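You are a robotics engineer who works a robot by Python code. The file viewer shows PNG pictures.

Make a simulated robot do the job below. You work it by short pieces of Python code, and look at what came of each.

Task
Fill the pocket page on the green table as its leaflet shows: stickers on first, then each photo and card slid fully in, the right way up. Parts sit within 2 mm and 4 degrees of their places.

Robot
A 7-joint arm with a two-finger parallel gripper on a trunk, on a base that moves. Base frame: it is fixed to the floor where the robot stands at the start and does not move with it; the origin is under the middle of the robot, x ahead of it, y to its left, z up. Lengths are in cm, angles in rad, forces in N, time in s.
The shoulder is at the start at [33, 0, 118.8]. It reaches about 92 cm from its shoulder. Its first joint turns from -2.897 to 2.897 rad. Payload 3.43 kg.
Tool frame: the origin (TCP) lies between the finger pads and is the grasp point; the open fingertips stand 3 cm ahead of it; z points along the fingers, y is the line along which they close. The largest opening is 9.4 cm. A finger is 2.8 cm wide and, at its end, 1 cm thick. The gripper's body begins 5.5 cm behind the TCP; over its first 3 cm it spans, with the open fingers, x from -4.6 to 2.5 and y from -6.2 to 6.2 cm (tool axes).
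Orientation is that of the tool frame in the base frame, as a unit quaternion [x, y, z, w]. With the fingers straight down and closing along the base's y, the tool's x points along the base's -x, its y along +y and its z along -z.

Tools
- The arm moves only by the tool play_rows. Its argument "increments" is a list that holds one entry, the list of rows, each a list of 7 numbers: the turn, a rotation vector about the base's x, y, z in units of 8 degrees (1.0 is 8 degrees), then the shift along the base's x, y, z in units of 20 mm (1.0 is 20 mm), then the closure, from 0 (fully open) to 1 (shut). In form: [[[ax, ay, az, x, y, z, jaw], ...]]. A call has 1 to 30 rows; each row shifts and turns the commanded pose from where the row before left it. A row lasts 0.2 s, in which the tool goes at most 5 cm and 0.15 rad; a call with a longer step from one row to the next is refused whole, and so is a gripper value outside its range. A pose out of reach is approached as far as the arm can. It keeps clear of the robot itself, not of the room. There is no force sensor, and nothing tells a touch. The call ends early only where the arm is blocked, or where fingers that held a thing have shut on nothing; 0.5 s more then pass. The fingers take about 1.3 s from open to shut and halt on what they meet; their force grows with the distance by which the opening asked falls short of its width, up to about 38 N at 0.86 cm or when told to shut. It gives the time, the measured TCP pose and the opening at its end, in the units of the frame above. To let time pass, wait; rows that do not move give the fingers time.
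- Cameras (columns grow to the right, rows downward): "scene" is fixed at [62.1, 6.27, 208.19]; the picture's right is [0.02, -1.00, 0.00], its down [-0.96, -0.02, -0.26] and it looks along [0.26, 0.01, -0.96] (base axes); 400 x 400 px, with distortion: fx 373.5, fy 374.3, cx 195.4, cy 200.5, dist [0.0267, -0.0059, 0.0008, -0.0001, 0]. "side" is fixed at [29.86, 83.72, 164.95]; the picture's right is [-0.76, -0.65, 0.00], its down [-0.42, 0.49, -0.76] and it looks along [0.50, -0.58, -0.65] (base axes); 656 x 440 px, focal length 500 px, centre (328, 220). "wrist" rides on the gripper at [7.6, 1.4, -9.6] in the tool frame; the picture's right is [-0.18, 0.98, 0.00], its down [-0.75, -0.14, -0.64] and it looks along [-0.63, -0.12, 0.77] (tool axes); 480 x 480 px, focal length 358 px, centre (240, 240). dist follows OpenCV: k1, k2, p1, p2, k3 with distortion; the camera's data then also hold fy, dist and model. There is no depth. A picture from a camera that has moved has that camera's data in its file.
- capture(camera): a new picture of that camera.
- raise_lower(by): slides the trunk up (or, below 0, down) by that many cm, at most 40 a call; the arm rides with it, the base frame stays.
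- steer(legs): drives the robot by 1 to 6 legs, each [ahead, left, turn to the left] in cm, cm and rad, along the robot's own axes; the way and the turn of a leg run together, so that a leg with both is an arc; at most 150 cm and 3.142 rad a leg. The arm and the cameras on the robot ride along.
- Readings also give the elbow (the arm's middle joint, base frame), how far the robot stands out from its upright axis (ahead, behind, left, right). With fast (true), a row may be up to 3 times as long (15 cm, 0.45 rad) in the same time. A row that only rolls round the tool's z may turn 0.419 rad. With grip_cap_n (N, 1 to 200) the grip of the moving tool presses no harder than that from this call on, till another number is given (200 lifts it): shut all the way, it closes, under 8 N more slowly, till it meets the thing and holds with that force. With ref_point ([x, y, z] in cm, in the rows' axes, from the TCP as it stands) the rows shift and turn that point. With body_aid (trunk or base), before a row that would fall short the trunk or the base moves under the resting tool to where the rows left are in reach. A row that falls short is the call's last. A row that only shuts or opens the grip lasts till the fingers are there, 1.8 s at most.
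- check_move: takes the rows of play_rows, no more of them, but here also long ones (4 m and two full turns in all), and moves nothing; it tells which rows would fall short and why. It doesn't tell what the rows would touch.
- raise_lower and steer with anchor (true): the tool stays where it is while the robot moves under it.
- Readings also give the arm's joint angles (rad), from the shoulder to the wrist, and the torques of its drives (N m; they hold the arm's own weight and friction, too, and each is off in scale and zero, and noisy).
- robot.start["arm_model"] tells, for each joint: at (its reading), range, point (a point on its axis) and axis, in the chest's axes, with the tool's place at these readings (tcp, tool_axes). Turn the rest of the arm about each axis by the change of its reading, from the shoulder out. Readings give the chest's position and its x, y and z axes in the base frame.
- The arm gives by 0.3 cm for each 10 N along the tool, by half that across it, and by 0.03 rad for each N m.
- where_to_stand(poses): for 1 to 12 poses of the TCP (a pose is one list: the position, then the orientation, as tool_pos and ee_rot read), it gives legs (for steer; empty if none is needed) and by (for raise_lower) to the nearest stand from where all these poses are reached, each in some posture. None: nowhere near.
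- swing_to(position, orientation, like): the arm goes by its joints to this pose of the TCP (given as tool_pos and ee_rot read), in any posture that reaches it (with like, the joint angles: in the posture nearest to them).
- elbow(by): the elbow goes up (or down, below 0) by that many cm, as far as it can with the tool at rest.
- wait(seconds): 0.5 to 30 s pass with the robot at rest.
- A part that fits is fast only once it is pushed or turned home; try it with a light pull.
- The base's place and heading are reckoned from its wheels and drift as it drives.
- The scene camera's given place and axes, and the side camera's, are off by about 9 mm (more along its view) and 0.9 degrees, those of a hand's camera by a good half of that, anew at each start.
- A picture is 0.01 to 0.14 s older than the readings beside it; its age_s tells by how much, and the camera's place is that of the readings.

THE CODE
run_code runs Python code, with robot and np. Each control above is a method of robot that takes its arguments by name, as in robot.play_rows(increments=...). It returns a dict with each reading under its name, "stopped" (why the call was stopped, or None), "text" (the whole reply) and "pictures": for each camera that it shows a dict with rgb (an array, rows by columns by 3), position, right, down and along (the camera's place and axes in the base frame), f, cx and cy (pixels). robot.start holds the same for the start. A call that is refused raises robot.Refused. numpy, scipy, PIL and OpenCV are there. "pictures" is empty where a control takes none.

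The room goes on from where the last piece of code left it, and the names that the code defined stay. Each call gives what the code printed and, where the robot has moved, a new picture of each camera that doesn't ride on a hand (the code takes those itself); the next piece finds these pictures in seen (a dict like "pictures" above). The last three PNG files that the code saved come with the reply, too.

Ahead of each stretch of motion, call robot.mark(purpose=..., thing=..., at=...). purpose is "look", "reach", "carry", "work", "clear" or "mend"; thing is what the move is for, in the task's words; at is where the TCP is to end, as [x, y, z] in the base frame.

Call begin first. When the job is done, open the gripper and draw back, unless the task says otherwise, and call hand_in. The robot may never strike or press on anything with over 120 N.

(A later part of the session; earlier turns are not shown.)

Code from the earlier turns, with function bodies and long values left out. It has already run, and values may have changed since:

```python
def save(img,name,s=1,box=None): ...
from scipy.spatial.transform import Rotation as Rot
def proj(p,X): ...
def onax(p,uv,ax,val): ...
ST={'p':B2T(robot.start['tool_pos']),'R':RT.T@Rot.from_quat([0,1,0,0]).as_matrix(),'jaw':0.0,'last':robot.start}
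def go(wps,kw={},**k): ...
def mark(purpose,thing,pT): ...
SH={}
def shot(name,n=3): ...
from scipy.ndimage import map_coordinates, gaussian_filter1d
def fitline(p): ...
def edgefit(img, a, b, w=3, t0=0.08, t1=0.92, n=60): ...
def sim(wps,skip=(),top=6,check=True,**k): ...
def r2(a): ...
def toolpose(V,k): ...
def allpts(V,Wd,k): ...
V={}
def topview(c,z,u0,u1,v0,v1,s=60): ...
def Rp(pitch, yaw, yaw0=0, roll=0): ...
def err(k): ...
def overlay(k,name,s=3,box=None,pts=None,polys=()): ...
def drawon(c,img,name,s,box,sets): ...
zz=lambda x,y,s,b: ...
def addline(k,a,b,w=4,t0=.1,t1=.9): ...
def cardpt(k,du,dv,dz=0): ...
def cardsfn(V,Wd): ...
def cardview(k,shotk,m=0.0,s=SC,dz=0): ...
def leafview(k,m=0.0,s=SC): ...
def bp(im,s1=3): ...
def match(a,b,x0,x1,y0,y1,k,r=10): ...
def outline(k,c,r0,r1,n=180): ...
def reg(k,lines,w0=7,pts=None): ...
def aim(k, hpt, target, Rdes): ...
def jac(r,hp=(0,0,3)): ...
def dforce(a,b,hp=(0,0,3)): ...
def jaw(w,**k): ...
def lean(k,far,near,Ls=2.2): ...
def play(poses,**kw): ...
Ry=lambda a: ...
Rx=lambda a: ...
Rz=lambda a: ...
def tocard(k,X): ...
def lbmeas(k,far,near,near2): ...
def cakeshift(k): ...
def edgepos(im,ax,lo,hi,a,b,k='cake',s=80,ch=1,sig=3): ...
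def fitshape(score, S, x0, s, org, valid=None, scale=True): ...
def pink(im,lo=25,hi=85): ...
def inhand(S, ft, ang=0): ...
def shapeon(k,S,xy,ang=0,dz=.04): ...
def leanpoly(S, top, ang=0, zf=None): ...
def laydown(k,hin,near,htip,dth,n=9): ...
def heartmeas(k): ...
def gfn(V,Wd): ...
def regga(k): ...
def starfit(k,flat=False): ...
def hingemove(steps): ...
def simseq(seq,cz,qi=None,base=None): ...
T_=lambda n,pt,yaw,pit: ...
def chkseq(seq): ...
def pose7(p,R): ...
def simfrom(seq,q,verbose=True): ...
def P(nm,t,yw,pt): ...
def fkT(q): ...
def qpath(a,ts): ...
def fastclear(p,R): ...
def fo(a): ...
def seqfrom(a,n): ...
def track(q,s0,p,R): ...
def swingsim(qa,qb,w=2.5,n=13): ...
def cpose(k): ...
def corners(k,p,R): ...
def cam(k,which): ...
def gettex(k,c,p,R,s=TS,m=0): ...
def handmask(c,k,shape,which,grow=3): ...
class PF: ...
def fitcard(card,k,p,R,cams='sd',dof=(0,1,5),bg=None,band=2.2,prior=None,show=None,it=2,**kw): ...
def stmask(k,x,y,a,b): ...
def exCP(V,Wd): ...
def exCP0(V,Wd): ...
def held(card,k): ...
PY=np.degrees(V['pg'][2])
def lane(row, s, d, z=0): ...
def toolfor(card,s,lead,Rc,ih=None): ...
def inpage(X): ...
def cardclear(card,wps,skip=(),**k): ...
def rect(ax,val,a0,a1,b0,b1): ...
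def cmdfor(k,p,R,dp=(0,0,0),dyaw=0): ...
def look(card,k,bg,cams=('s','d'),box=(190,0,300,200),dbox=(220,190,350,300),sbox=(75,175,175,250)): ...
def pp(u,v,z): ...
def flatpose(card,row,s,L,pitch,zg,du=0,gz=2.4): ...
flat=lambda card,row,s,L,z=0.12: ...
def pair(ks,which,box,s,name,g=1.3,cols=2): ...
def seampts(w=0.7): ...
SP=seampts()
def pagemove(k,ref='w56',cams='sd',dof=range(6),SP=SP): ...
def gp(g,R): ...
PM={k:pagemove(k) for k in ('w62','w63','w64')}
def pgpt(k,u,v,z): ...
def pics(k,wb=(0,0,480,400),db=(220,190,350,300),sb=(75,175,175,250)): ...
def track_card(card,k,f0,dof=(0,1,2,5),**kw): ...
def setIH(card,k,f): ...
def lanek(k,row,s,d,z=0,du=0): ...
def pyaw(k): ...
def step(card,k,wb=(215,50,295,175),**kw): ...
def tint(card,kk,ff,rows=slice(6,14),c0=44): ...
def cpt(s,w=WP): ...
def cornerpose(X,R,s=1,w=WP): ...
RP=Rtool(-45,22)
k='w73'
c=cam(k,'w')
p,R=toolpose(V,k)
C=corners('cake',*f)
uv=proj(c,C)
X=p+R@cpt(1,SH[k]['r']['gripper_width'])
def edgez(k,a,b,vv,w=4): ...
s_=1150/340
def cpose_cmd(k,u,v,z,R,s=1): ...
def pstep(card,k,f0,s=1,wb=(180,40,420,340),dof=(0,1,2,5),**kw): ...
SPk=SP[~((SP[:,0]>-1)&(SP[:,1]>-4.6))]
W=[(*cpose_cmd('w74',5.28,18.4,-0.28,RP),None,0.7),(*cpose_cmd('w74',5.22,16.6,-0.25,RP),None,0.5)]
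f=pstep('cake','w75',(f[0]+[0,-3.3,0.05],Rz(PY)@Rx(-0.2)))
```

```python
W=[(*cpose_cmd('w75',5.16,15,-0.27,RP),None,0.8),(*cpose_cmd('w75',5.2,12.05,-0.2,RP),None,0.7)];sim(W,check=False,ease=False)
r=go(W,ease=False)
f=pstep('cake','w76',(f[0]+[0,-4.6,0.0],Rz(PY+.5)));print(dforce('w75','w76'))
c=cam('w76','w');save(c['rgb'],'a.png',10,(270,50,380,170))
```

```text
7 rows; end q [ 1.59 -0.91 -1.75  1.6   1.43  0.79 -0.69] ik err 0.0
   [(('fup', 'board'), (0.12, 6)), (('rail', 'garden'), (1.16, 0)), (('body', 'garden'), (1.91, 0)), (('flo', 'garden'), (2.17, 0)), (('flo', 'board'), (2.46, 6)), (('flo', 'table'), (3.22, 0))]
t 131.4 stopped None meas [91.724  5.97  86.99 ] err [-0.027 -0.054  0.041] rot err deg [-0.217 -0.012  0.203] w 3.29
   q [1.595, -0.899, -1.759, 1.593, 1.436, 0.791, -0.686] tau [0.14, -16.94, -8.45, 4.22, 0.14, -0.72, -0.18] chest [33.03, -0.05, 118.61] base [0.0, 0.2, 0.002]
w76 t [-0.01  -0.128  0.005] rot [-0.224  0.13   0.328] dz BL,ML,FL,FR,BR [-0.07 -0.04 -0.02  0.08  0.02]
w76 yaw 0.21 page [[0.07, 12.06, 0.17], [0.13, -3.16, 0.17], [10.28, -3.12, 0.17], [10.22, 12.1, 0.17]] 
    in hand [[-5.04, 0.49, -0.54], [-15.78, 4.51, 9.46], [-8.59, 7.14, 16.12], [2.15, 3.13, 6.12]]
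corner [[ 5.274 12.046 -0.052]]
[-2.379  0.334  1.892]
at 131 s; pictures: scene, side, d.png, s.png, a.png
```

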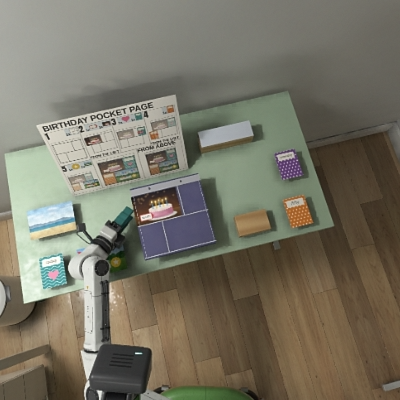

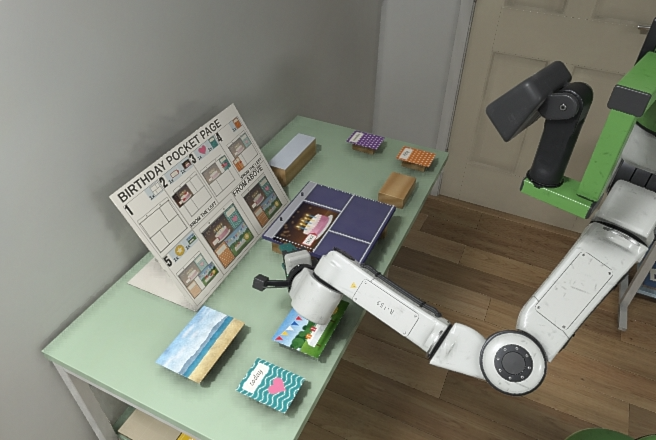

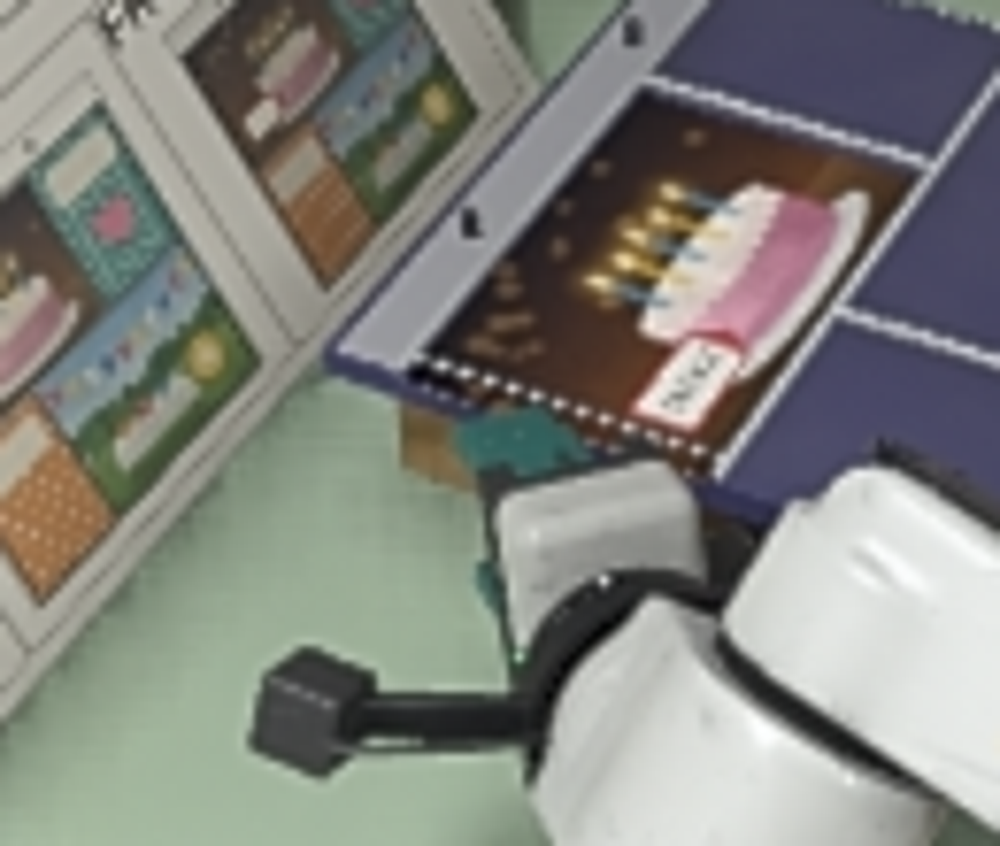

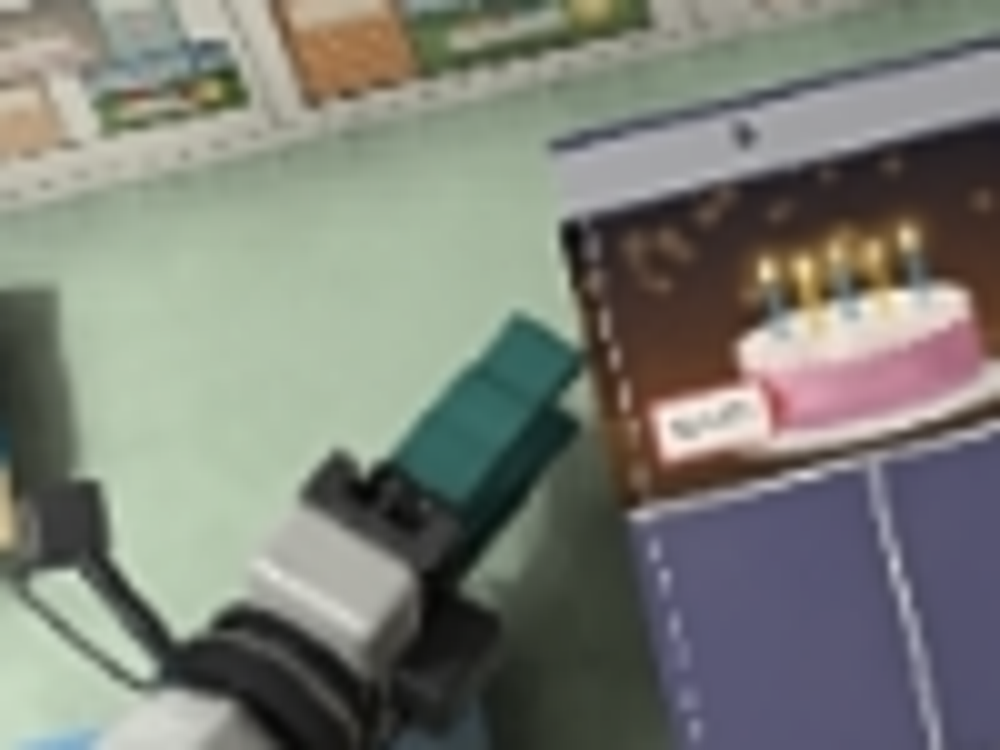

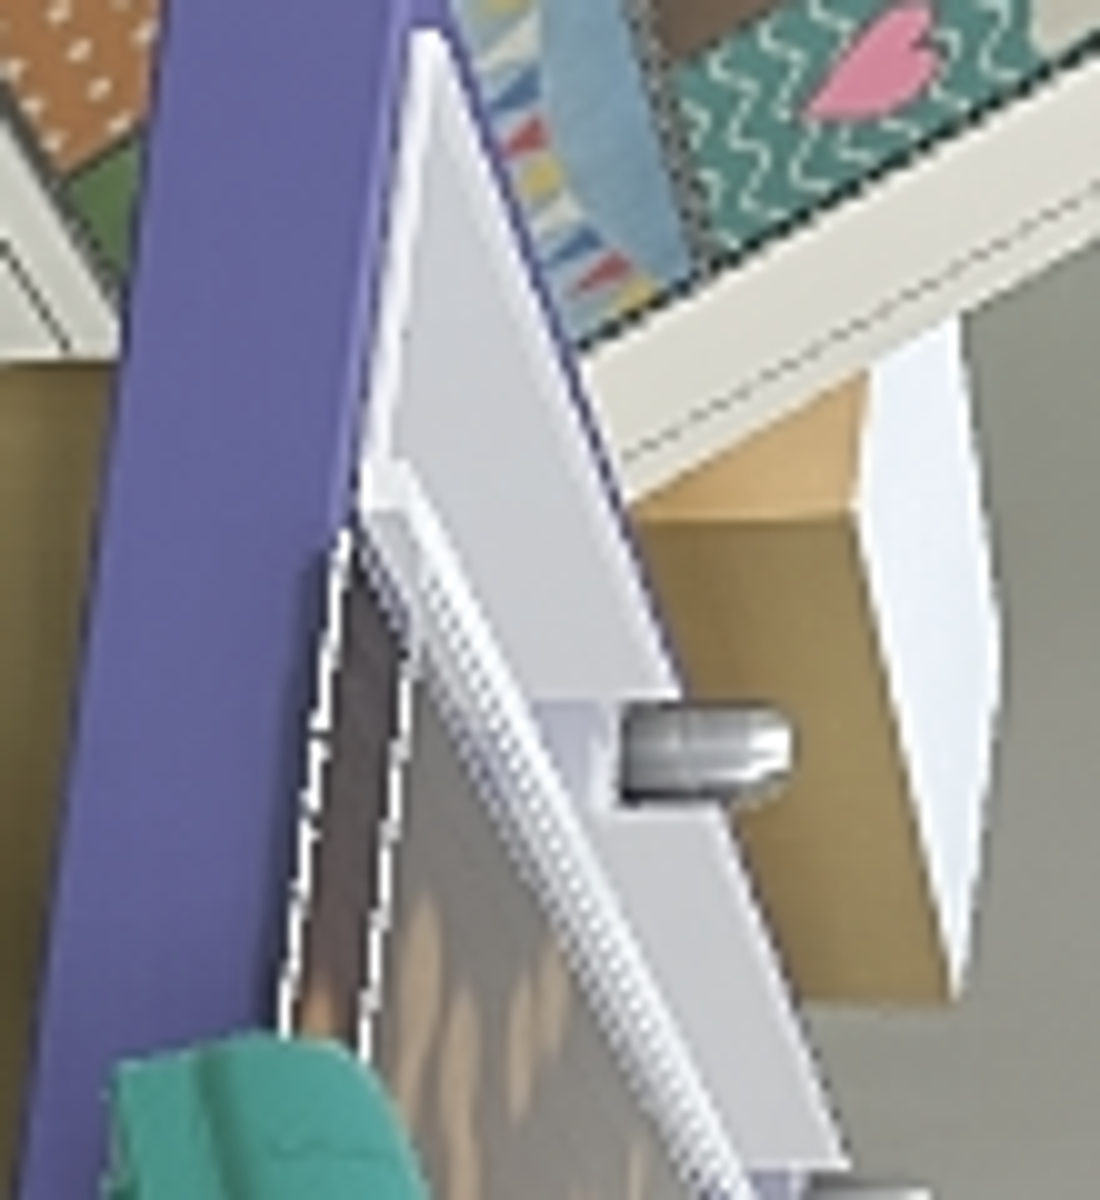

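```python
def avgcmd(ks,p,R):
    cs=[cmdfor(k,p,R) for k in ks];return np.mean([c[0] for c in cs],0),Rot.from_matrix([c[1] for c in cs]).mean().as_matrix()
def cc(ks,u,v,z,R,s=1): return avgcmd(ks,*cornerpose(pp(u,v,z),R,s,SH[ks[-1]]['r']['gripper_width']))
ks=['w74','w75','w76'];j=ST['jaw']
seq=[(12.05,0.25),(11.95,0.4),(11.8,0.35),(11.78,0.12),(11.76,-0.02),(11.6,-0.02),(11.38,-0.02),(11.17,-0.02)]
r=play([(*cc(ks,5.22,v,z,RP),j) for v,z in seq])
f=pstep('cake','w77',(f[0]+[0,-0.5,0.0],Rz(PY+.3)),sb=(110,165,210,240),db=(240,175,370,285));print(dforce('w76','w77'))
c=cam('w77','w');save(c['rgb'],'a.png',10,(270,50,380,170))
```

```text
t 133.3 stopped None meas [91.769  5.222 87.25 ] err [0.053 0.054 0.196] rot err deg [-0.06   0.284 -0.087] w 3.33
   q [1.597, -0.906, -1.744, 1.613, 1.447, 0.782, -0.714] tau [0.48, -16.28, -8.0, 3.85, 0.18, -0.46, -0.07] chest [33.02, -0.04, 118.61] base [0.0, 0.2, 0.002]
w77 t [-0.01  -0.128  0.011] rot [-0.226  0.13   0.335] dz BL,ML,FL,FR,BR [-0.06 -0.03 -0.01  0.08  0.03]
w77 yaw 0.2 page [[0.1, 11.98, 0.16], [0.15, -3.24, 0.16], [10.3, -3.21, 0.16], [10.24, 12.01, 0.16]] 
    in hand [[-4.46, 0.06, -0.95], [-15.11, 4.12, 9.13], [-7.86, 6.8, 15.71], [2.79, 2.74, 5.63]]
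corner [[ 5.272 11.113  0.171]]
[0.157 0.323 1.308]
at 133 s; pictures: scene, side, d.png, s.png, a.png
```

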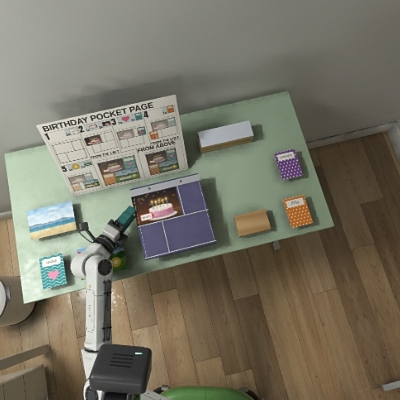

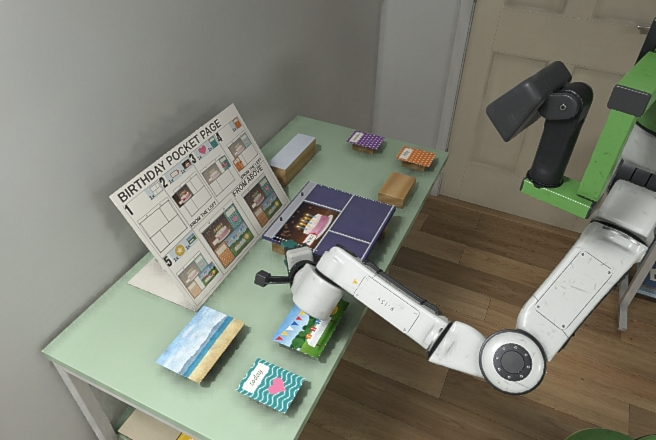

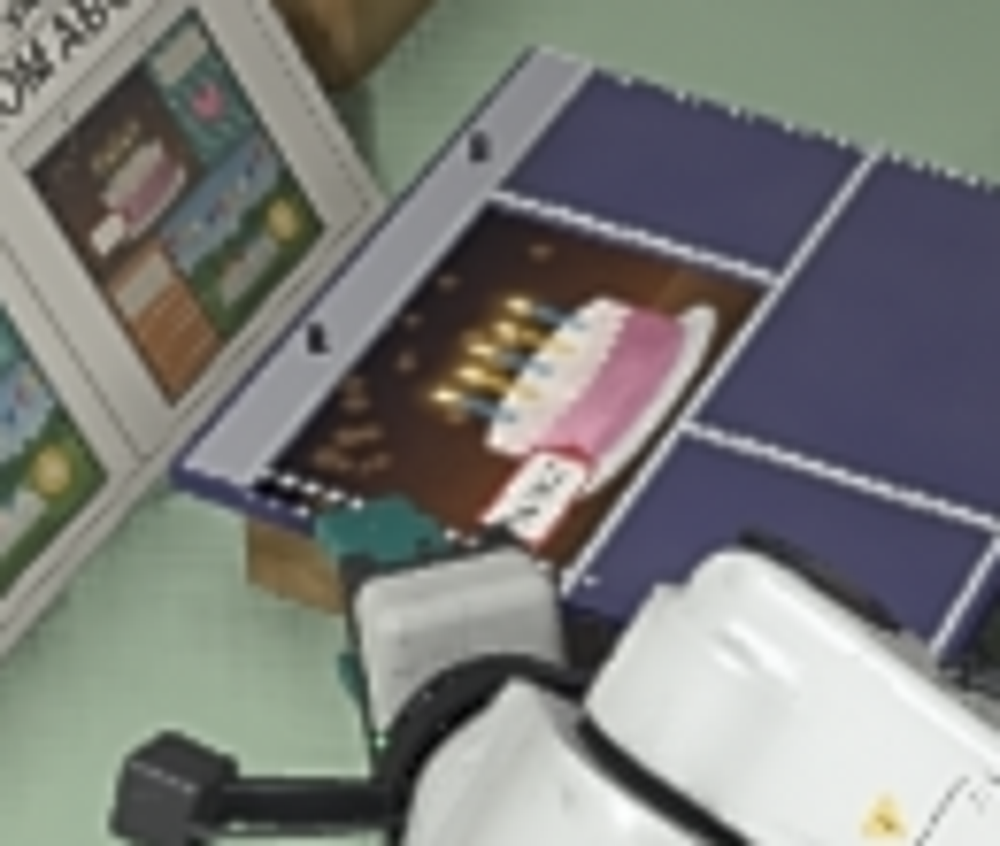

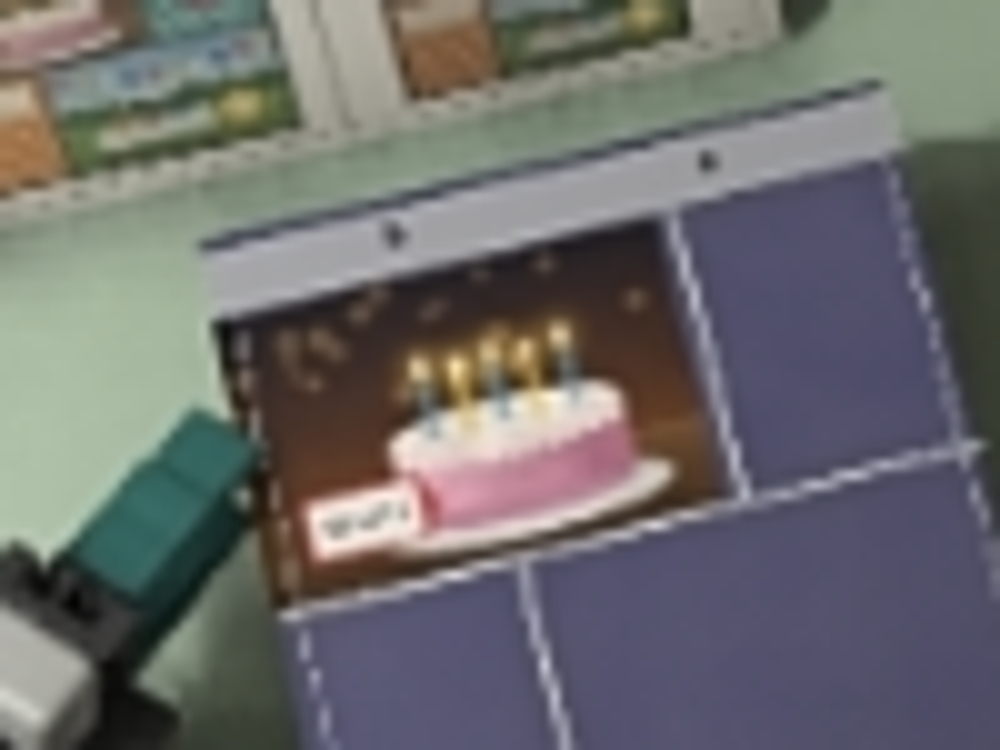

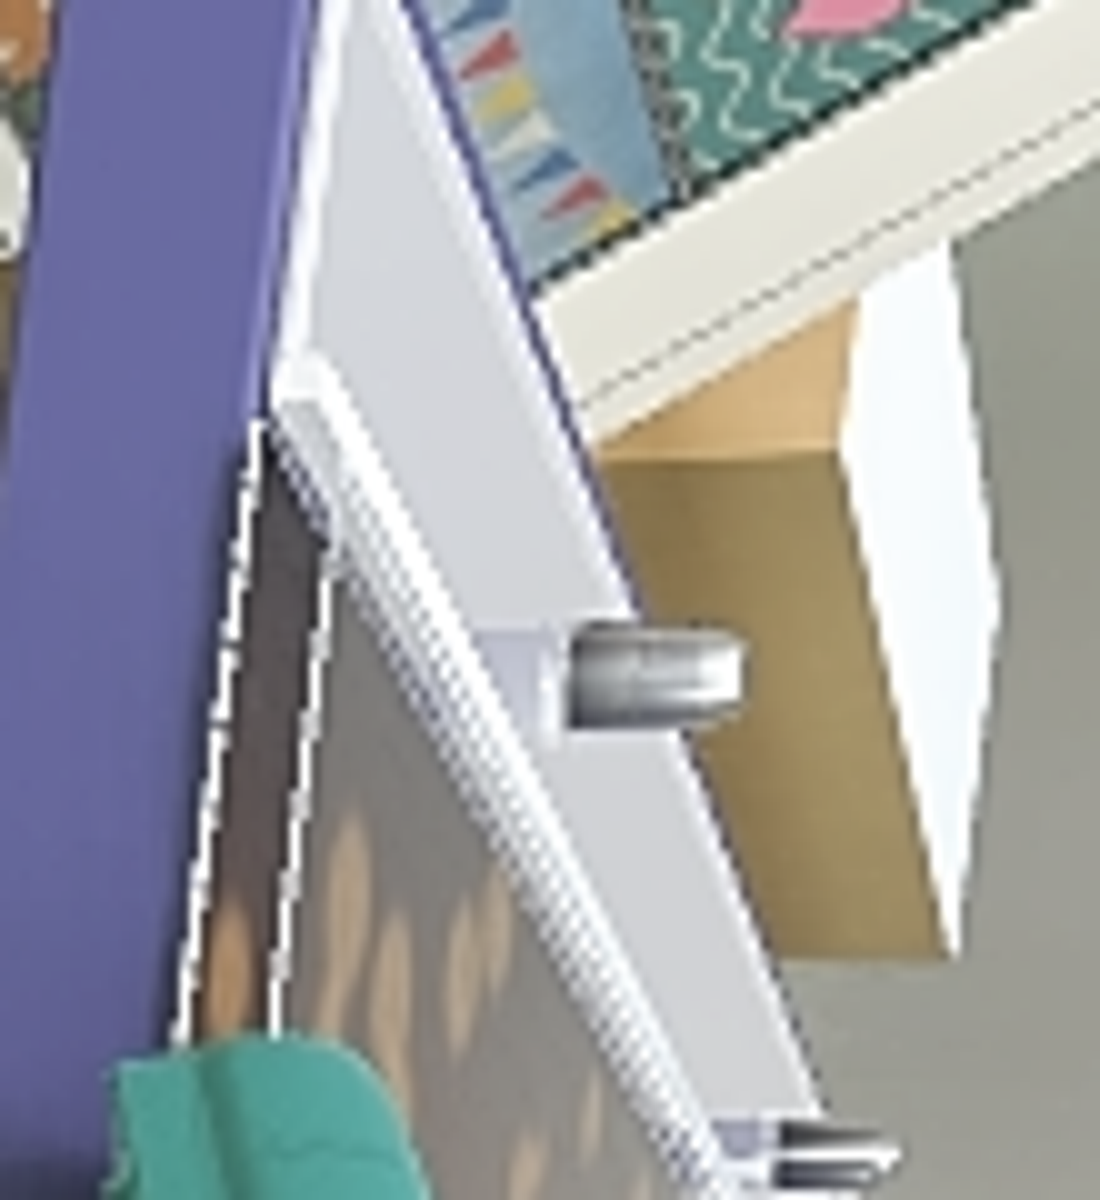

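```python
def ridge(img,a,b,w=3,n=40):
    a=np.array(a,float);b=np.array(b,float);d=(b-a)/np.linalg.norm(b-a);nn=np.array([-d[1],d[0]]);o=np.arange(-w,w+.01,.1);pts=[];g=img.min(2).astype(float)
    for t in np.linspace(0,1,n):
        uv=a+(b-a)*t+o[:,None]*nn;pr=np.mean([map_coordinates(g,(uv+d*s).T[::-1],order=1) for s in (-2,-1,0,1,2)],0);pts.append(uv[np.argmax(gaussian_filter1d(pr,4,mode='nearest'))])
    pts=np.array(pts);l=fitline(pts);e=np.abs(pts@l[:2]+l[2]);return fitline(pts[e<=max(.3,np.percentile(e,75))])
def trail(k,vv,us=((7.8,10),),z=0.12,w=3):
    c=cam(k,'w');out=[]
    for u0,u1 in us:
        a,b=proj(c,[pp(u0,vv,z),pp(u1,vv,z)]);l=ridge(c['rgb'],a,b,w)
        for q,u in ((a,u0),(b,u1)): q=q-(q@l[:2]+l[2])*l[:2];out.append(inpage(onax(c,q,1,pp(u,vv,z)[1]))[0])
    return np.round(out,3).tolist()
for k,vv in (('w74',19.9),('w75',16.56),('w76',12.08),('w77',12.0)):
    p,R=toolpose(V,k);print(k,'corner',inpage(p+R@cpt(1,SH[k]['r']['gripper_width']+.138)),'edge',trail(k,vv,((8.5,10),(1.2,3)),z=0 if k=='w74' else .12),'lip',trail(k,11.14,((8.3,9.8),),z=.27))
save(SH['w77']['w'],'a.png',3.4,(130,0,430,340))
```

```text
w74 corner [[ 5.365 19.902 -0.305]] edge [[8.496, 19.9, 0.03], [9.995, 19.9, 0.03], [1.202, 19.9, 0.024], [3.001, 19.9, 0.029]] lip [[8.303, 11.14, 0.226], [9.805, 11.14, 0.213]]
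w75 corner [[ 5.113 16.636 -0.281]] edge [[8.509, 16.56, 0.042], [10.014, 16.56, 0.033], [1.197, 16.56, 0.072], [2.999, 16.56, 0.068]] lip [[8.305, 11.14, 0.212], [9.807, 11.14, 0.207]]
w76 corner [[ 5.292 12.028  0.012]] edge [[8.494, 12.08, 0.168], [9.993, 12.08, 0.165], [1.203, 12.08, 0.172], [3.001, 12.08, 0.177]] lip [[8.297, 11.14, 0.293], [9.797, 11.14, 0.293]]
w77 corner [[ 5.29  11.095  0.235]] edge [[8.495, 12.0, 0.162], [9.993, 12.0, 0.164], [1.202, 12.0, 0.16], [3.0, 12.0, 0.185]] lip [[8.296, 11.14, 0.305], [9.795, 11.14, 0.304]]
at 133 s; pictures: a.png
```

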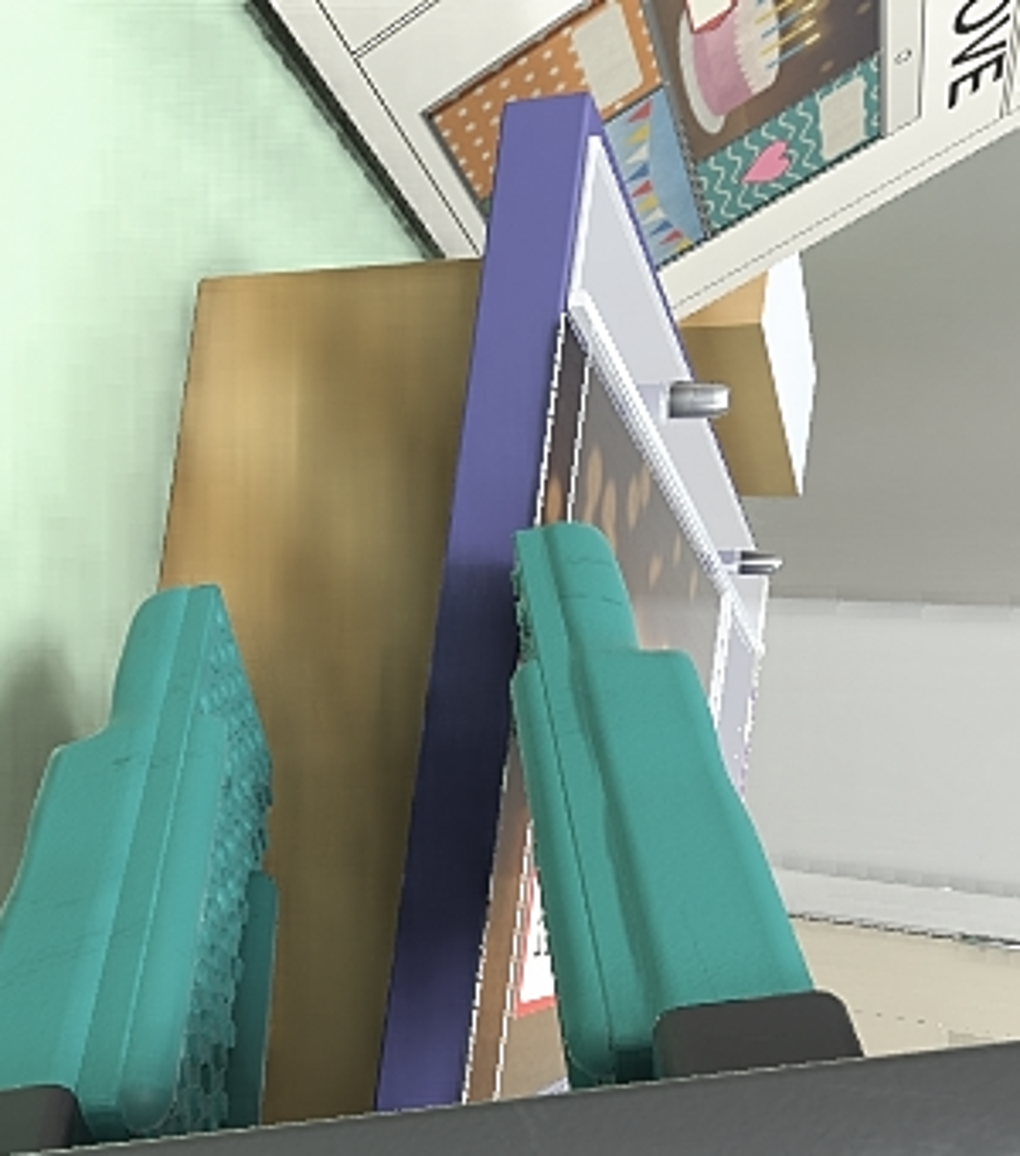

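```python
seq=[(11.25,0.25),(11.55,0.32),(11.85,0.25),(11.87,0.0),(11.85,-0.2)]
r=play([(*cc(ks,5.22,v,z,RP),j) for v,z in seq])
f=pstep('cake','w78',f,sb=(110,165,210,240),db=(240,175,370,285));print(dforce('w76','w78'))
k='w78';print('edge',trail(k,12.0,((8.5,10),(1.2,3))),'lip',trail(k,11.14,((8.3,9.8),),z=.27))
c=cam(k,'w');save(c['rgb'],'a.png',10,(270,50,380,170))
```

```text
t 134.5 stopped None meas [91.874  5.836 87.16 ] err [ 0.16  -0.012  0.286] rot err deg [-0.173  0.09  -0.098] w 3.36
   q [1.599, -0.911, -1.752, 1.593, 1.426, 0.791, -0.691] tau [-0.17, -15.42, -6.54, 3.02, 0.28, -0.01, -0.01] chest [32.89, 0.14, 118.72] base [0.0, 0.2, 0.002]
w78 t [-0.009 -0.128  0.008] rot [-0.199  0.123  0.335] dz BL,ML,FL,FR,BR [-0.06 -0.03 -0.01  0.07  0.02]
w78 yaw 0.41 page [[0.06, 11.95, 0.24], [0.17, -3.27, 0.24], [10.32, -3.19, 0.24], [10.21, 12.03, 0.24]] 
    in hand [[-5.03, 0.33, -0.59], [-15.64, 4.38, 9.54], [-8.37, 7.03, 16.11], [2.24, 2.97, 5.98]]
corner [[ 5.337 11.805  0.165]]
[1.302 0.15  3.641]
edge [[8.498, 12.0, 0.138], [9.996, 12.0, 0.142], [1.201, 12.0, 0.137], [3.0, 12.0, 0.139]] lip [[8.298, 11.14, 0.283], [9.797, 11.14, 0.288]]
at 135 s; pictures: scene, side, d.png, s.png, a.png
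```

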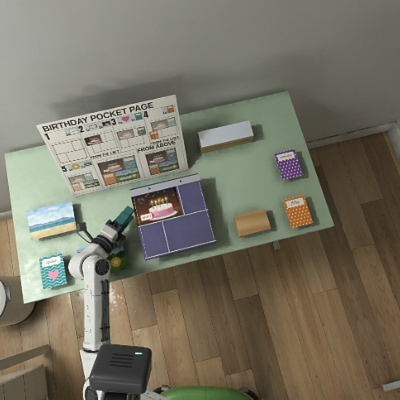

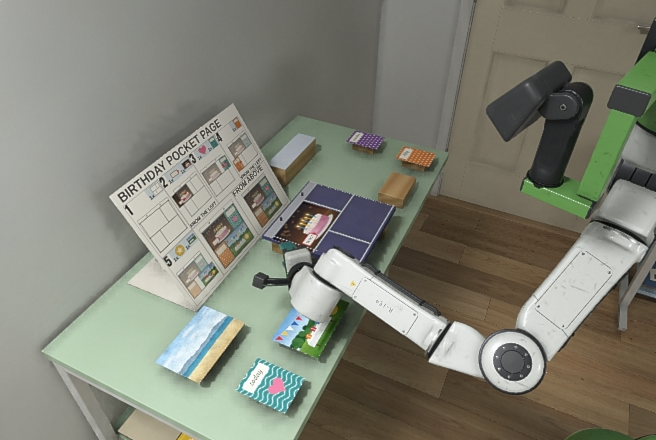

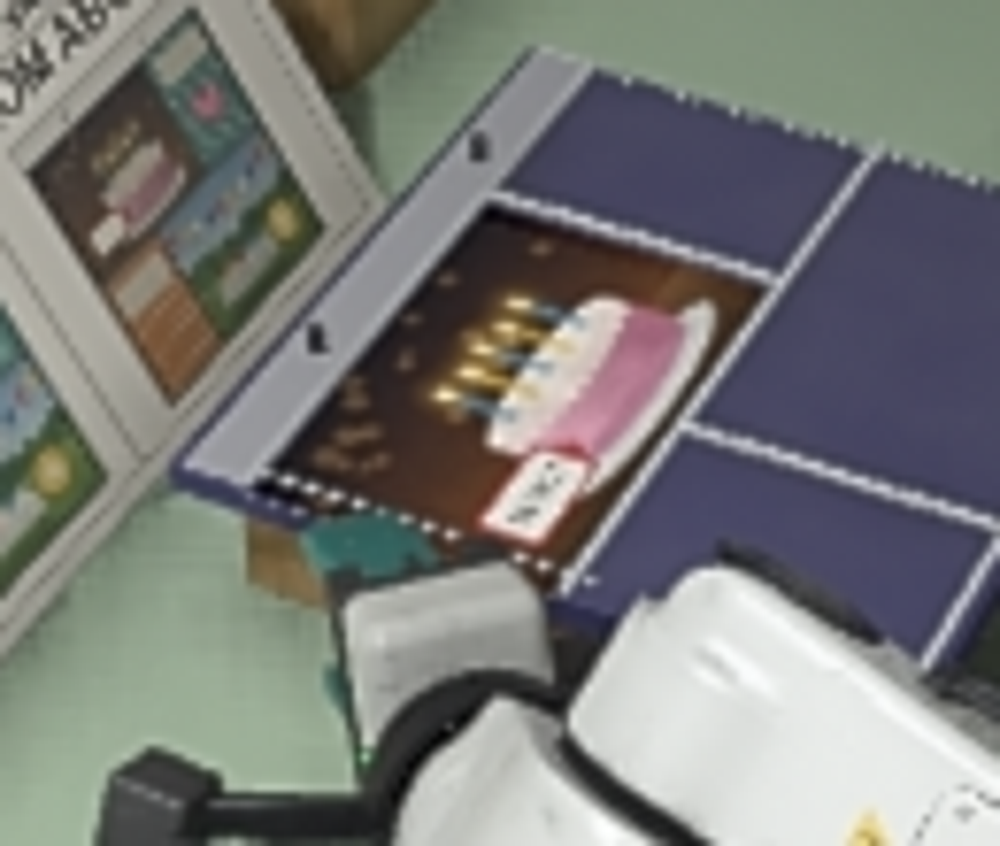

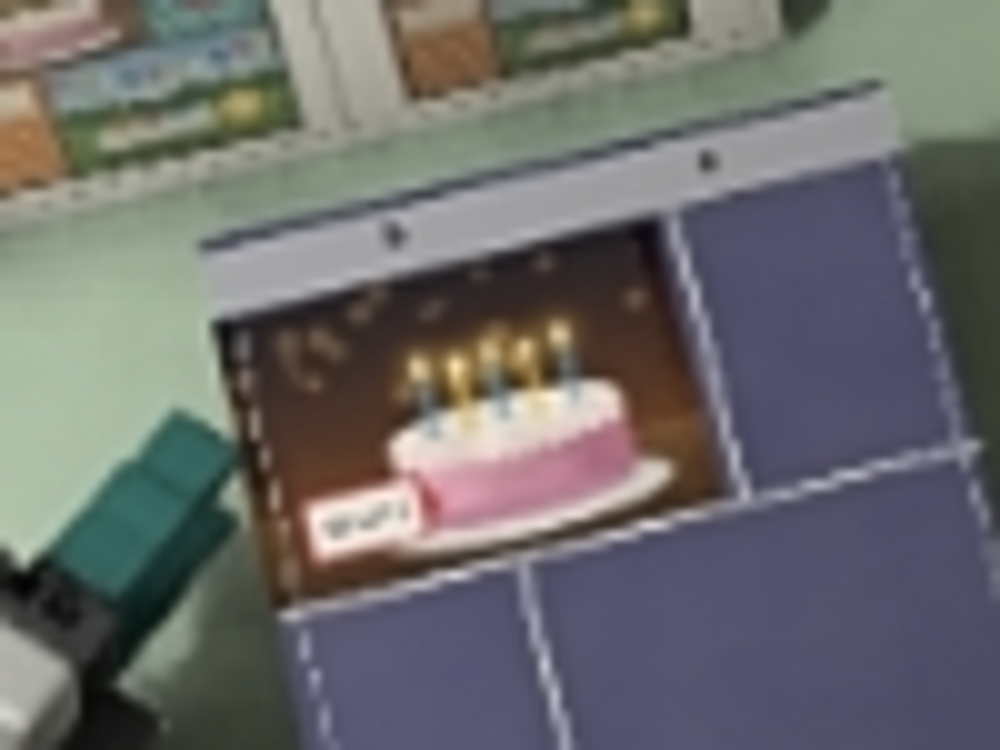

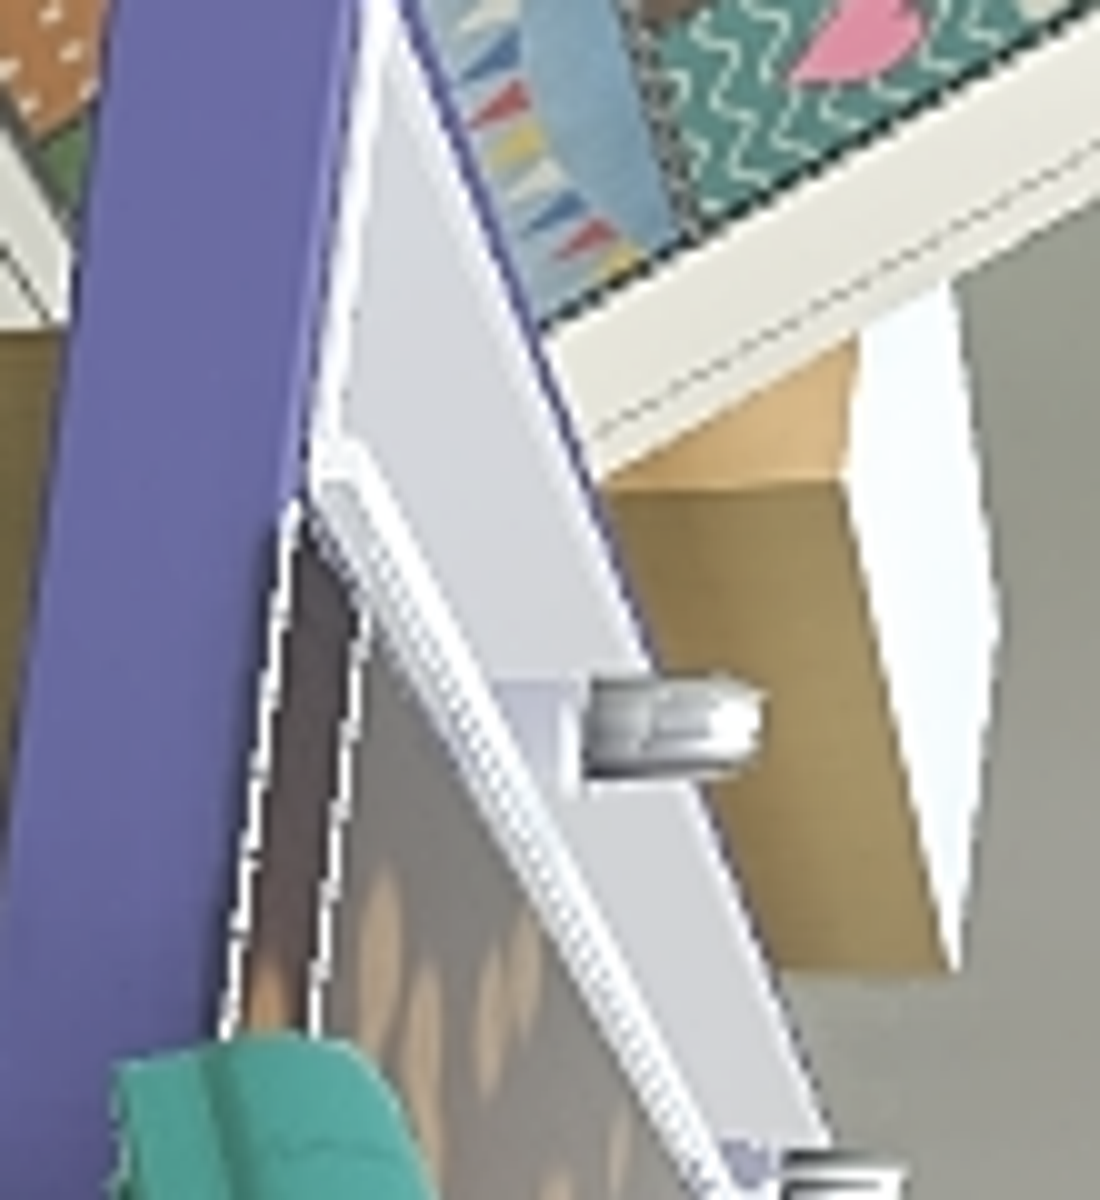

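```python
seq=[(11.68,-0.2),(11.48,-0.2),(11.27,-0.2)]
r=play([(*cc(ks,5.22,v,z,RP),j) for v,z in seq])
f=pstep('cake','w79',(f[0]+[0,-0.4,0],f[1]),sb=(110,165,210,240),db=(240,175,370,285));print(dforce('w76','w79'))
k='w79';print('lip',trail(k,11.14,((8.3,9.8),),z=.29,w=1.5))
c=cam(k,'w');save(c['rgb'],'a.png',10,(270,50,380,170))
```

```text
t 135.5 stopped None meas [91.862  5.373 87.1  ] err [0.146 0.105 0.226] rot err deg [-0.162 -0.202  0.116] w 3.38
   q [1.597, -0.906, -1.742, 1.607, 1.438, 0.773, -0.7] tau [0.15, -15.14, -5.89, 3.51, 0.39, 0.18, -0.07] chest [32.89, 0.14, 118.71] base [0.0, 0.2, 0.002]
w79 t [-0.011 -0.131  0.012] rot [-0.309  0.138  0.315] dz BL,ML,FL,FR,BR [-0.08 -0.05 -0.03  0.1   0.04]
w79 yaw 0.29 page [[0.08, 11.89, 0.16], [0.16, -3.33, 0.16], [10.31, -3.28, 0.16], [10.23, 11.94, 0.16]] 
    in hand [[-4.73, 0.27, -0.91], [-15.4, 4.3, 9.16], [-8.17, 6.9, 15.79], [2.51, 2.87, 5.71]]
corner [[ 5.38  11.312  0.064]]
[1.26  0.576 4.6  ]
lip [[8.308, 11.14, 0.222], [9.81, 11.14, 0.222]]
at 135 s; pictures: scene, side, d.png, s.png, a.png
```

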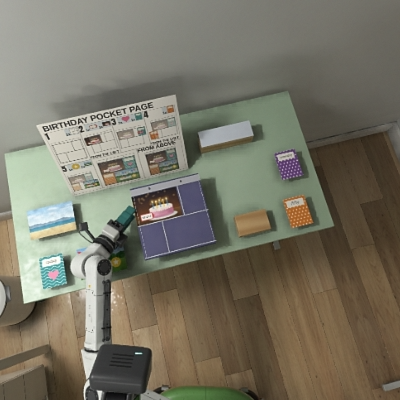

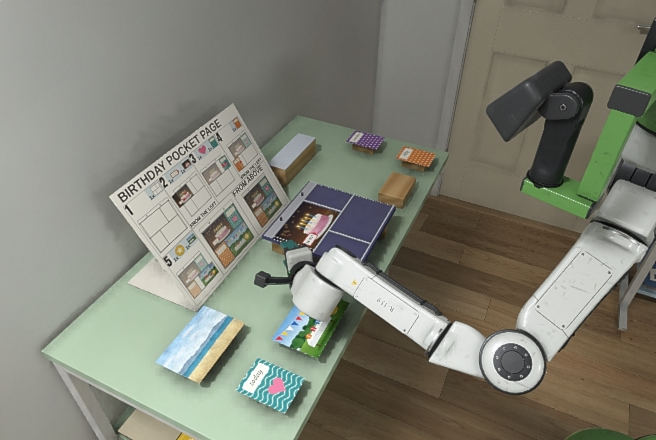

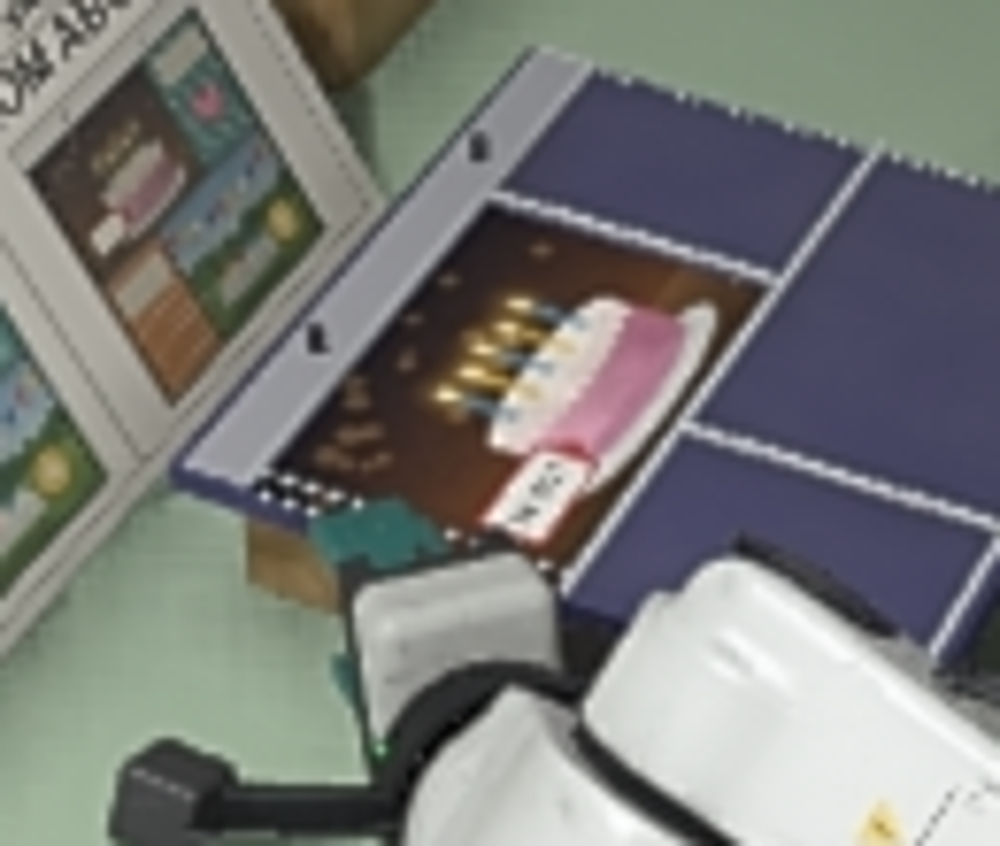

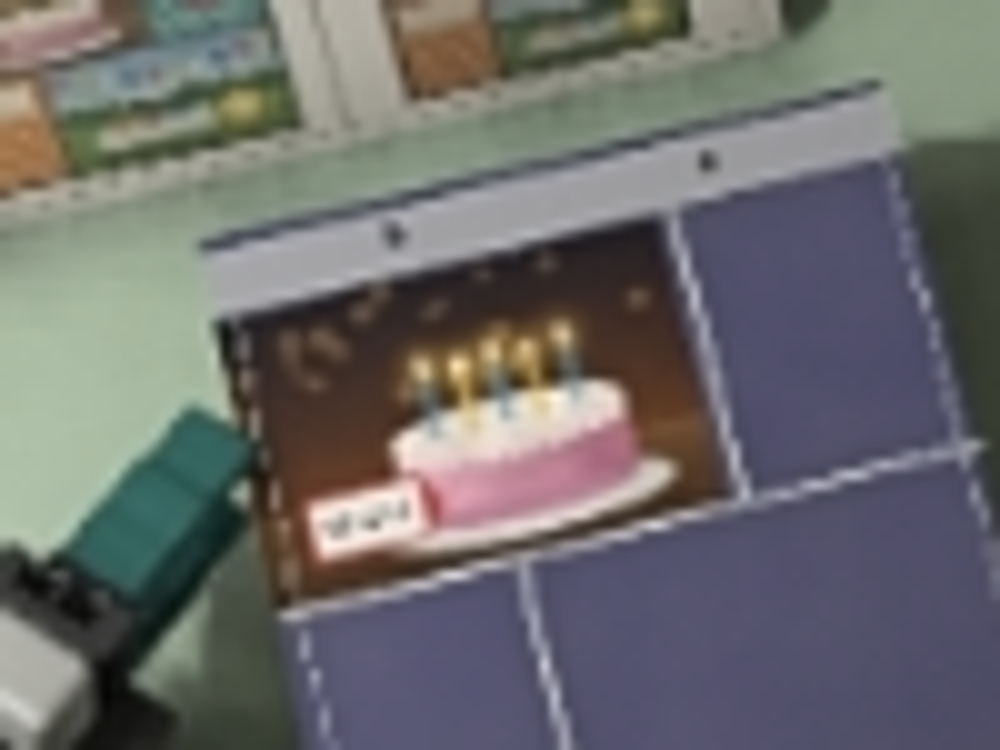

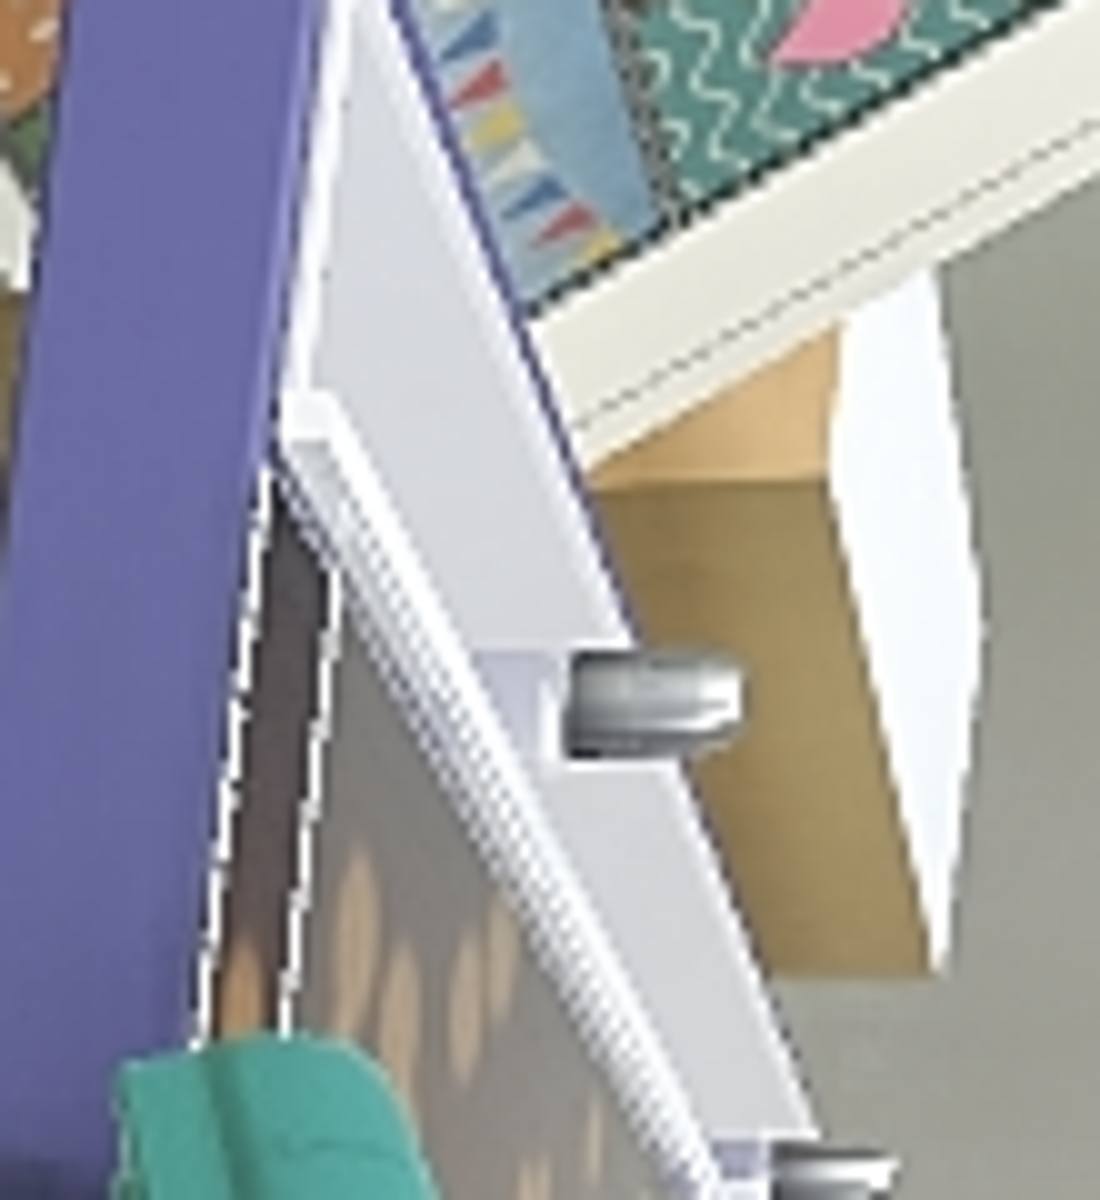

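```python
seq=[(11.35,0.15),(11.7,0.25),(12.2,0.2),(12.25,-0.13),(12.1,-0.1),(11.97,-0.06)]
r=play([(*cc(ks,5.22,v,z,RP),j) for v,z in seq])
def fine(k,card='cake'):
    global f
    f=pstep(card,k,f,sb=(110,165,210,240),db=(240,175,370,285));p,R=toolpose(V,k);X=inpage(p+R@cpt(1,SH[k]['r']['gripper_width']))[0]
    lz=np.mean(np.array(trail(k,11.14,((8.3,9.8),),z=.27,w=2.5))[:,2]);print('force',dforce('w76',k),'lip',round(lz,3),'corner above ledge',round(X[2]-lz+0.175,3))
    save(SH[k]['w'],'a.png',10,(270,50,380,170))
fine('w80')
```

```text
t 136.9 stopped None meas [91.708  5.912 87.11 ] err [-0.005 -0.056  0.096] rot err deg [ 0.138 -0.091 -0.053] w 3.29
   q [1.597, -0.904, -1.758, 1.597, 1.436, 0.794, -0.691] tau [-0.36, -17.56, -8.67, 4.91, 0.13, -0.66, -0.06] chest [32.89, 0.06, 118.66] base [0.0, 0.2, 0.002]
w80 t [-0.012 -0.131  0.011] rot [-0.315  0.153  0.31 ] dz BL,ML,FL,FR,BR [-0.09 -0.05 -0.02  0.1   0.04]
w80 yaw 0.38 page [[0.03, 11.9, 0.17], [0.14, -3.32, 0.17], [10.29, -3.25, 0.17], [10.18, 11.97, 0.17]] 
    in hand [[-5.17, 0.4, -0.46], [-15.81, 4.52, 9.62], [-8.54, 7.15, 16.21], [2.09, 3.02, 6.13]]
corner [[ 5.301 11.968  0.054]]
force [ 1.593 -0.497 -1.203] lip 0.265 corner above ledge -0.036
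at 137 s; pictures: scene, side, d.png, s.png, a.png
```

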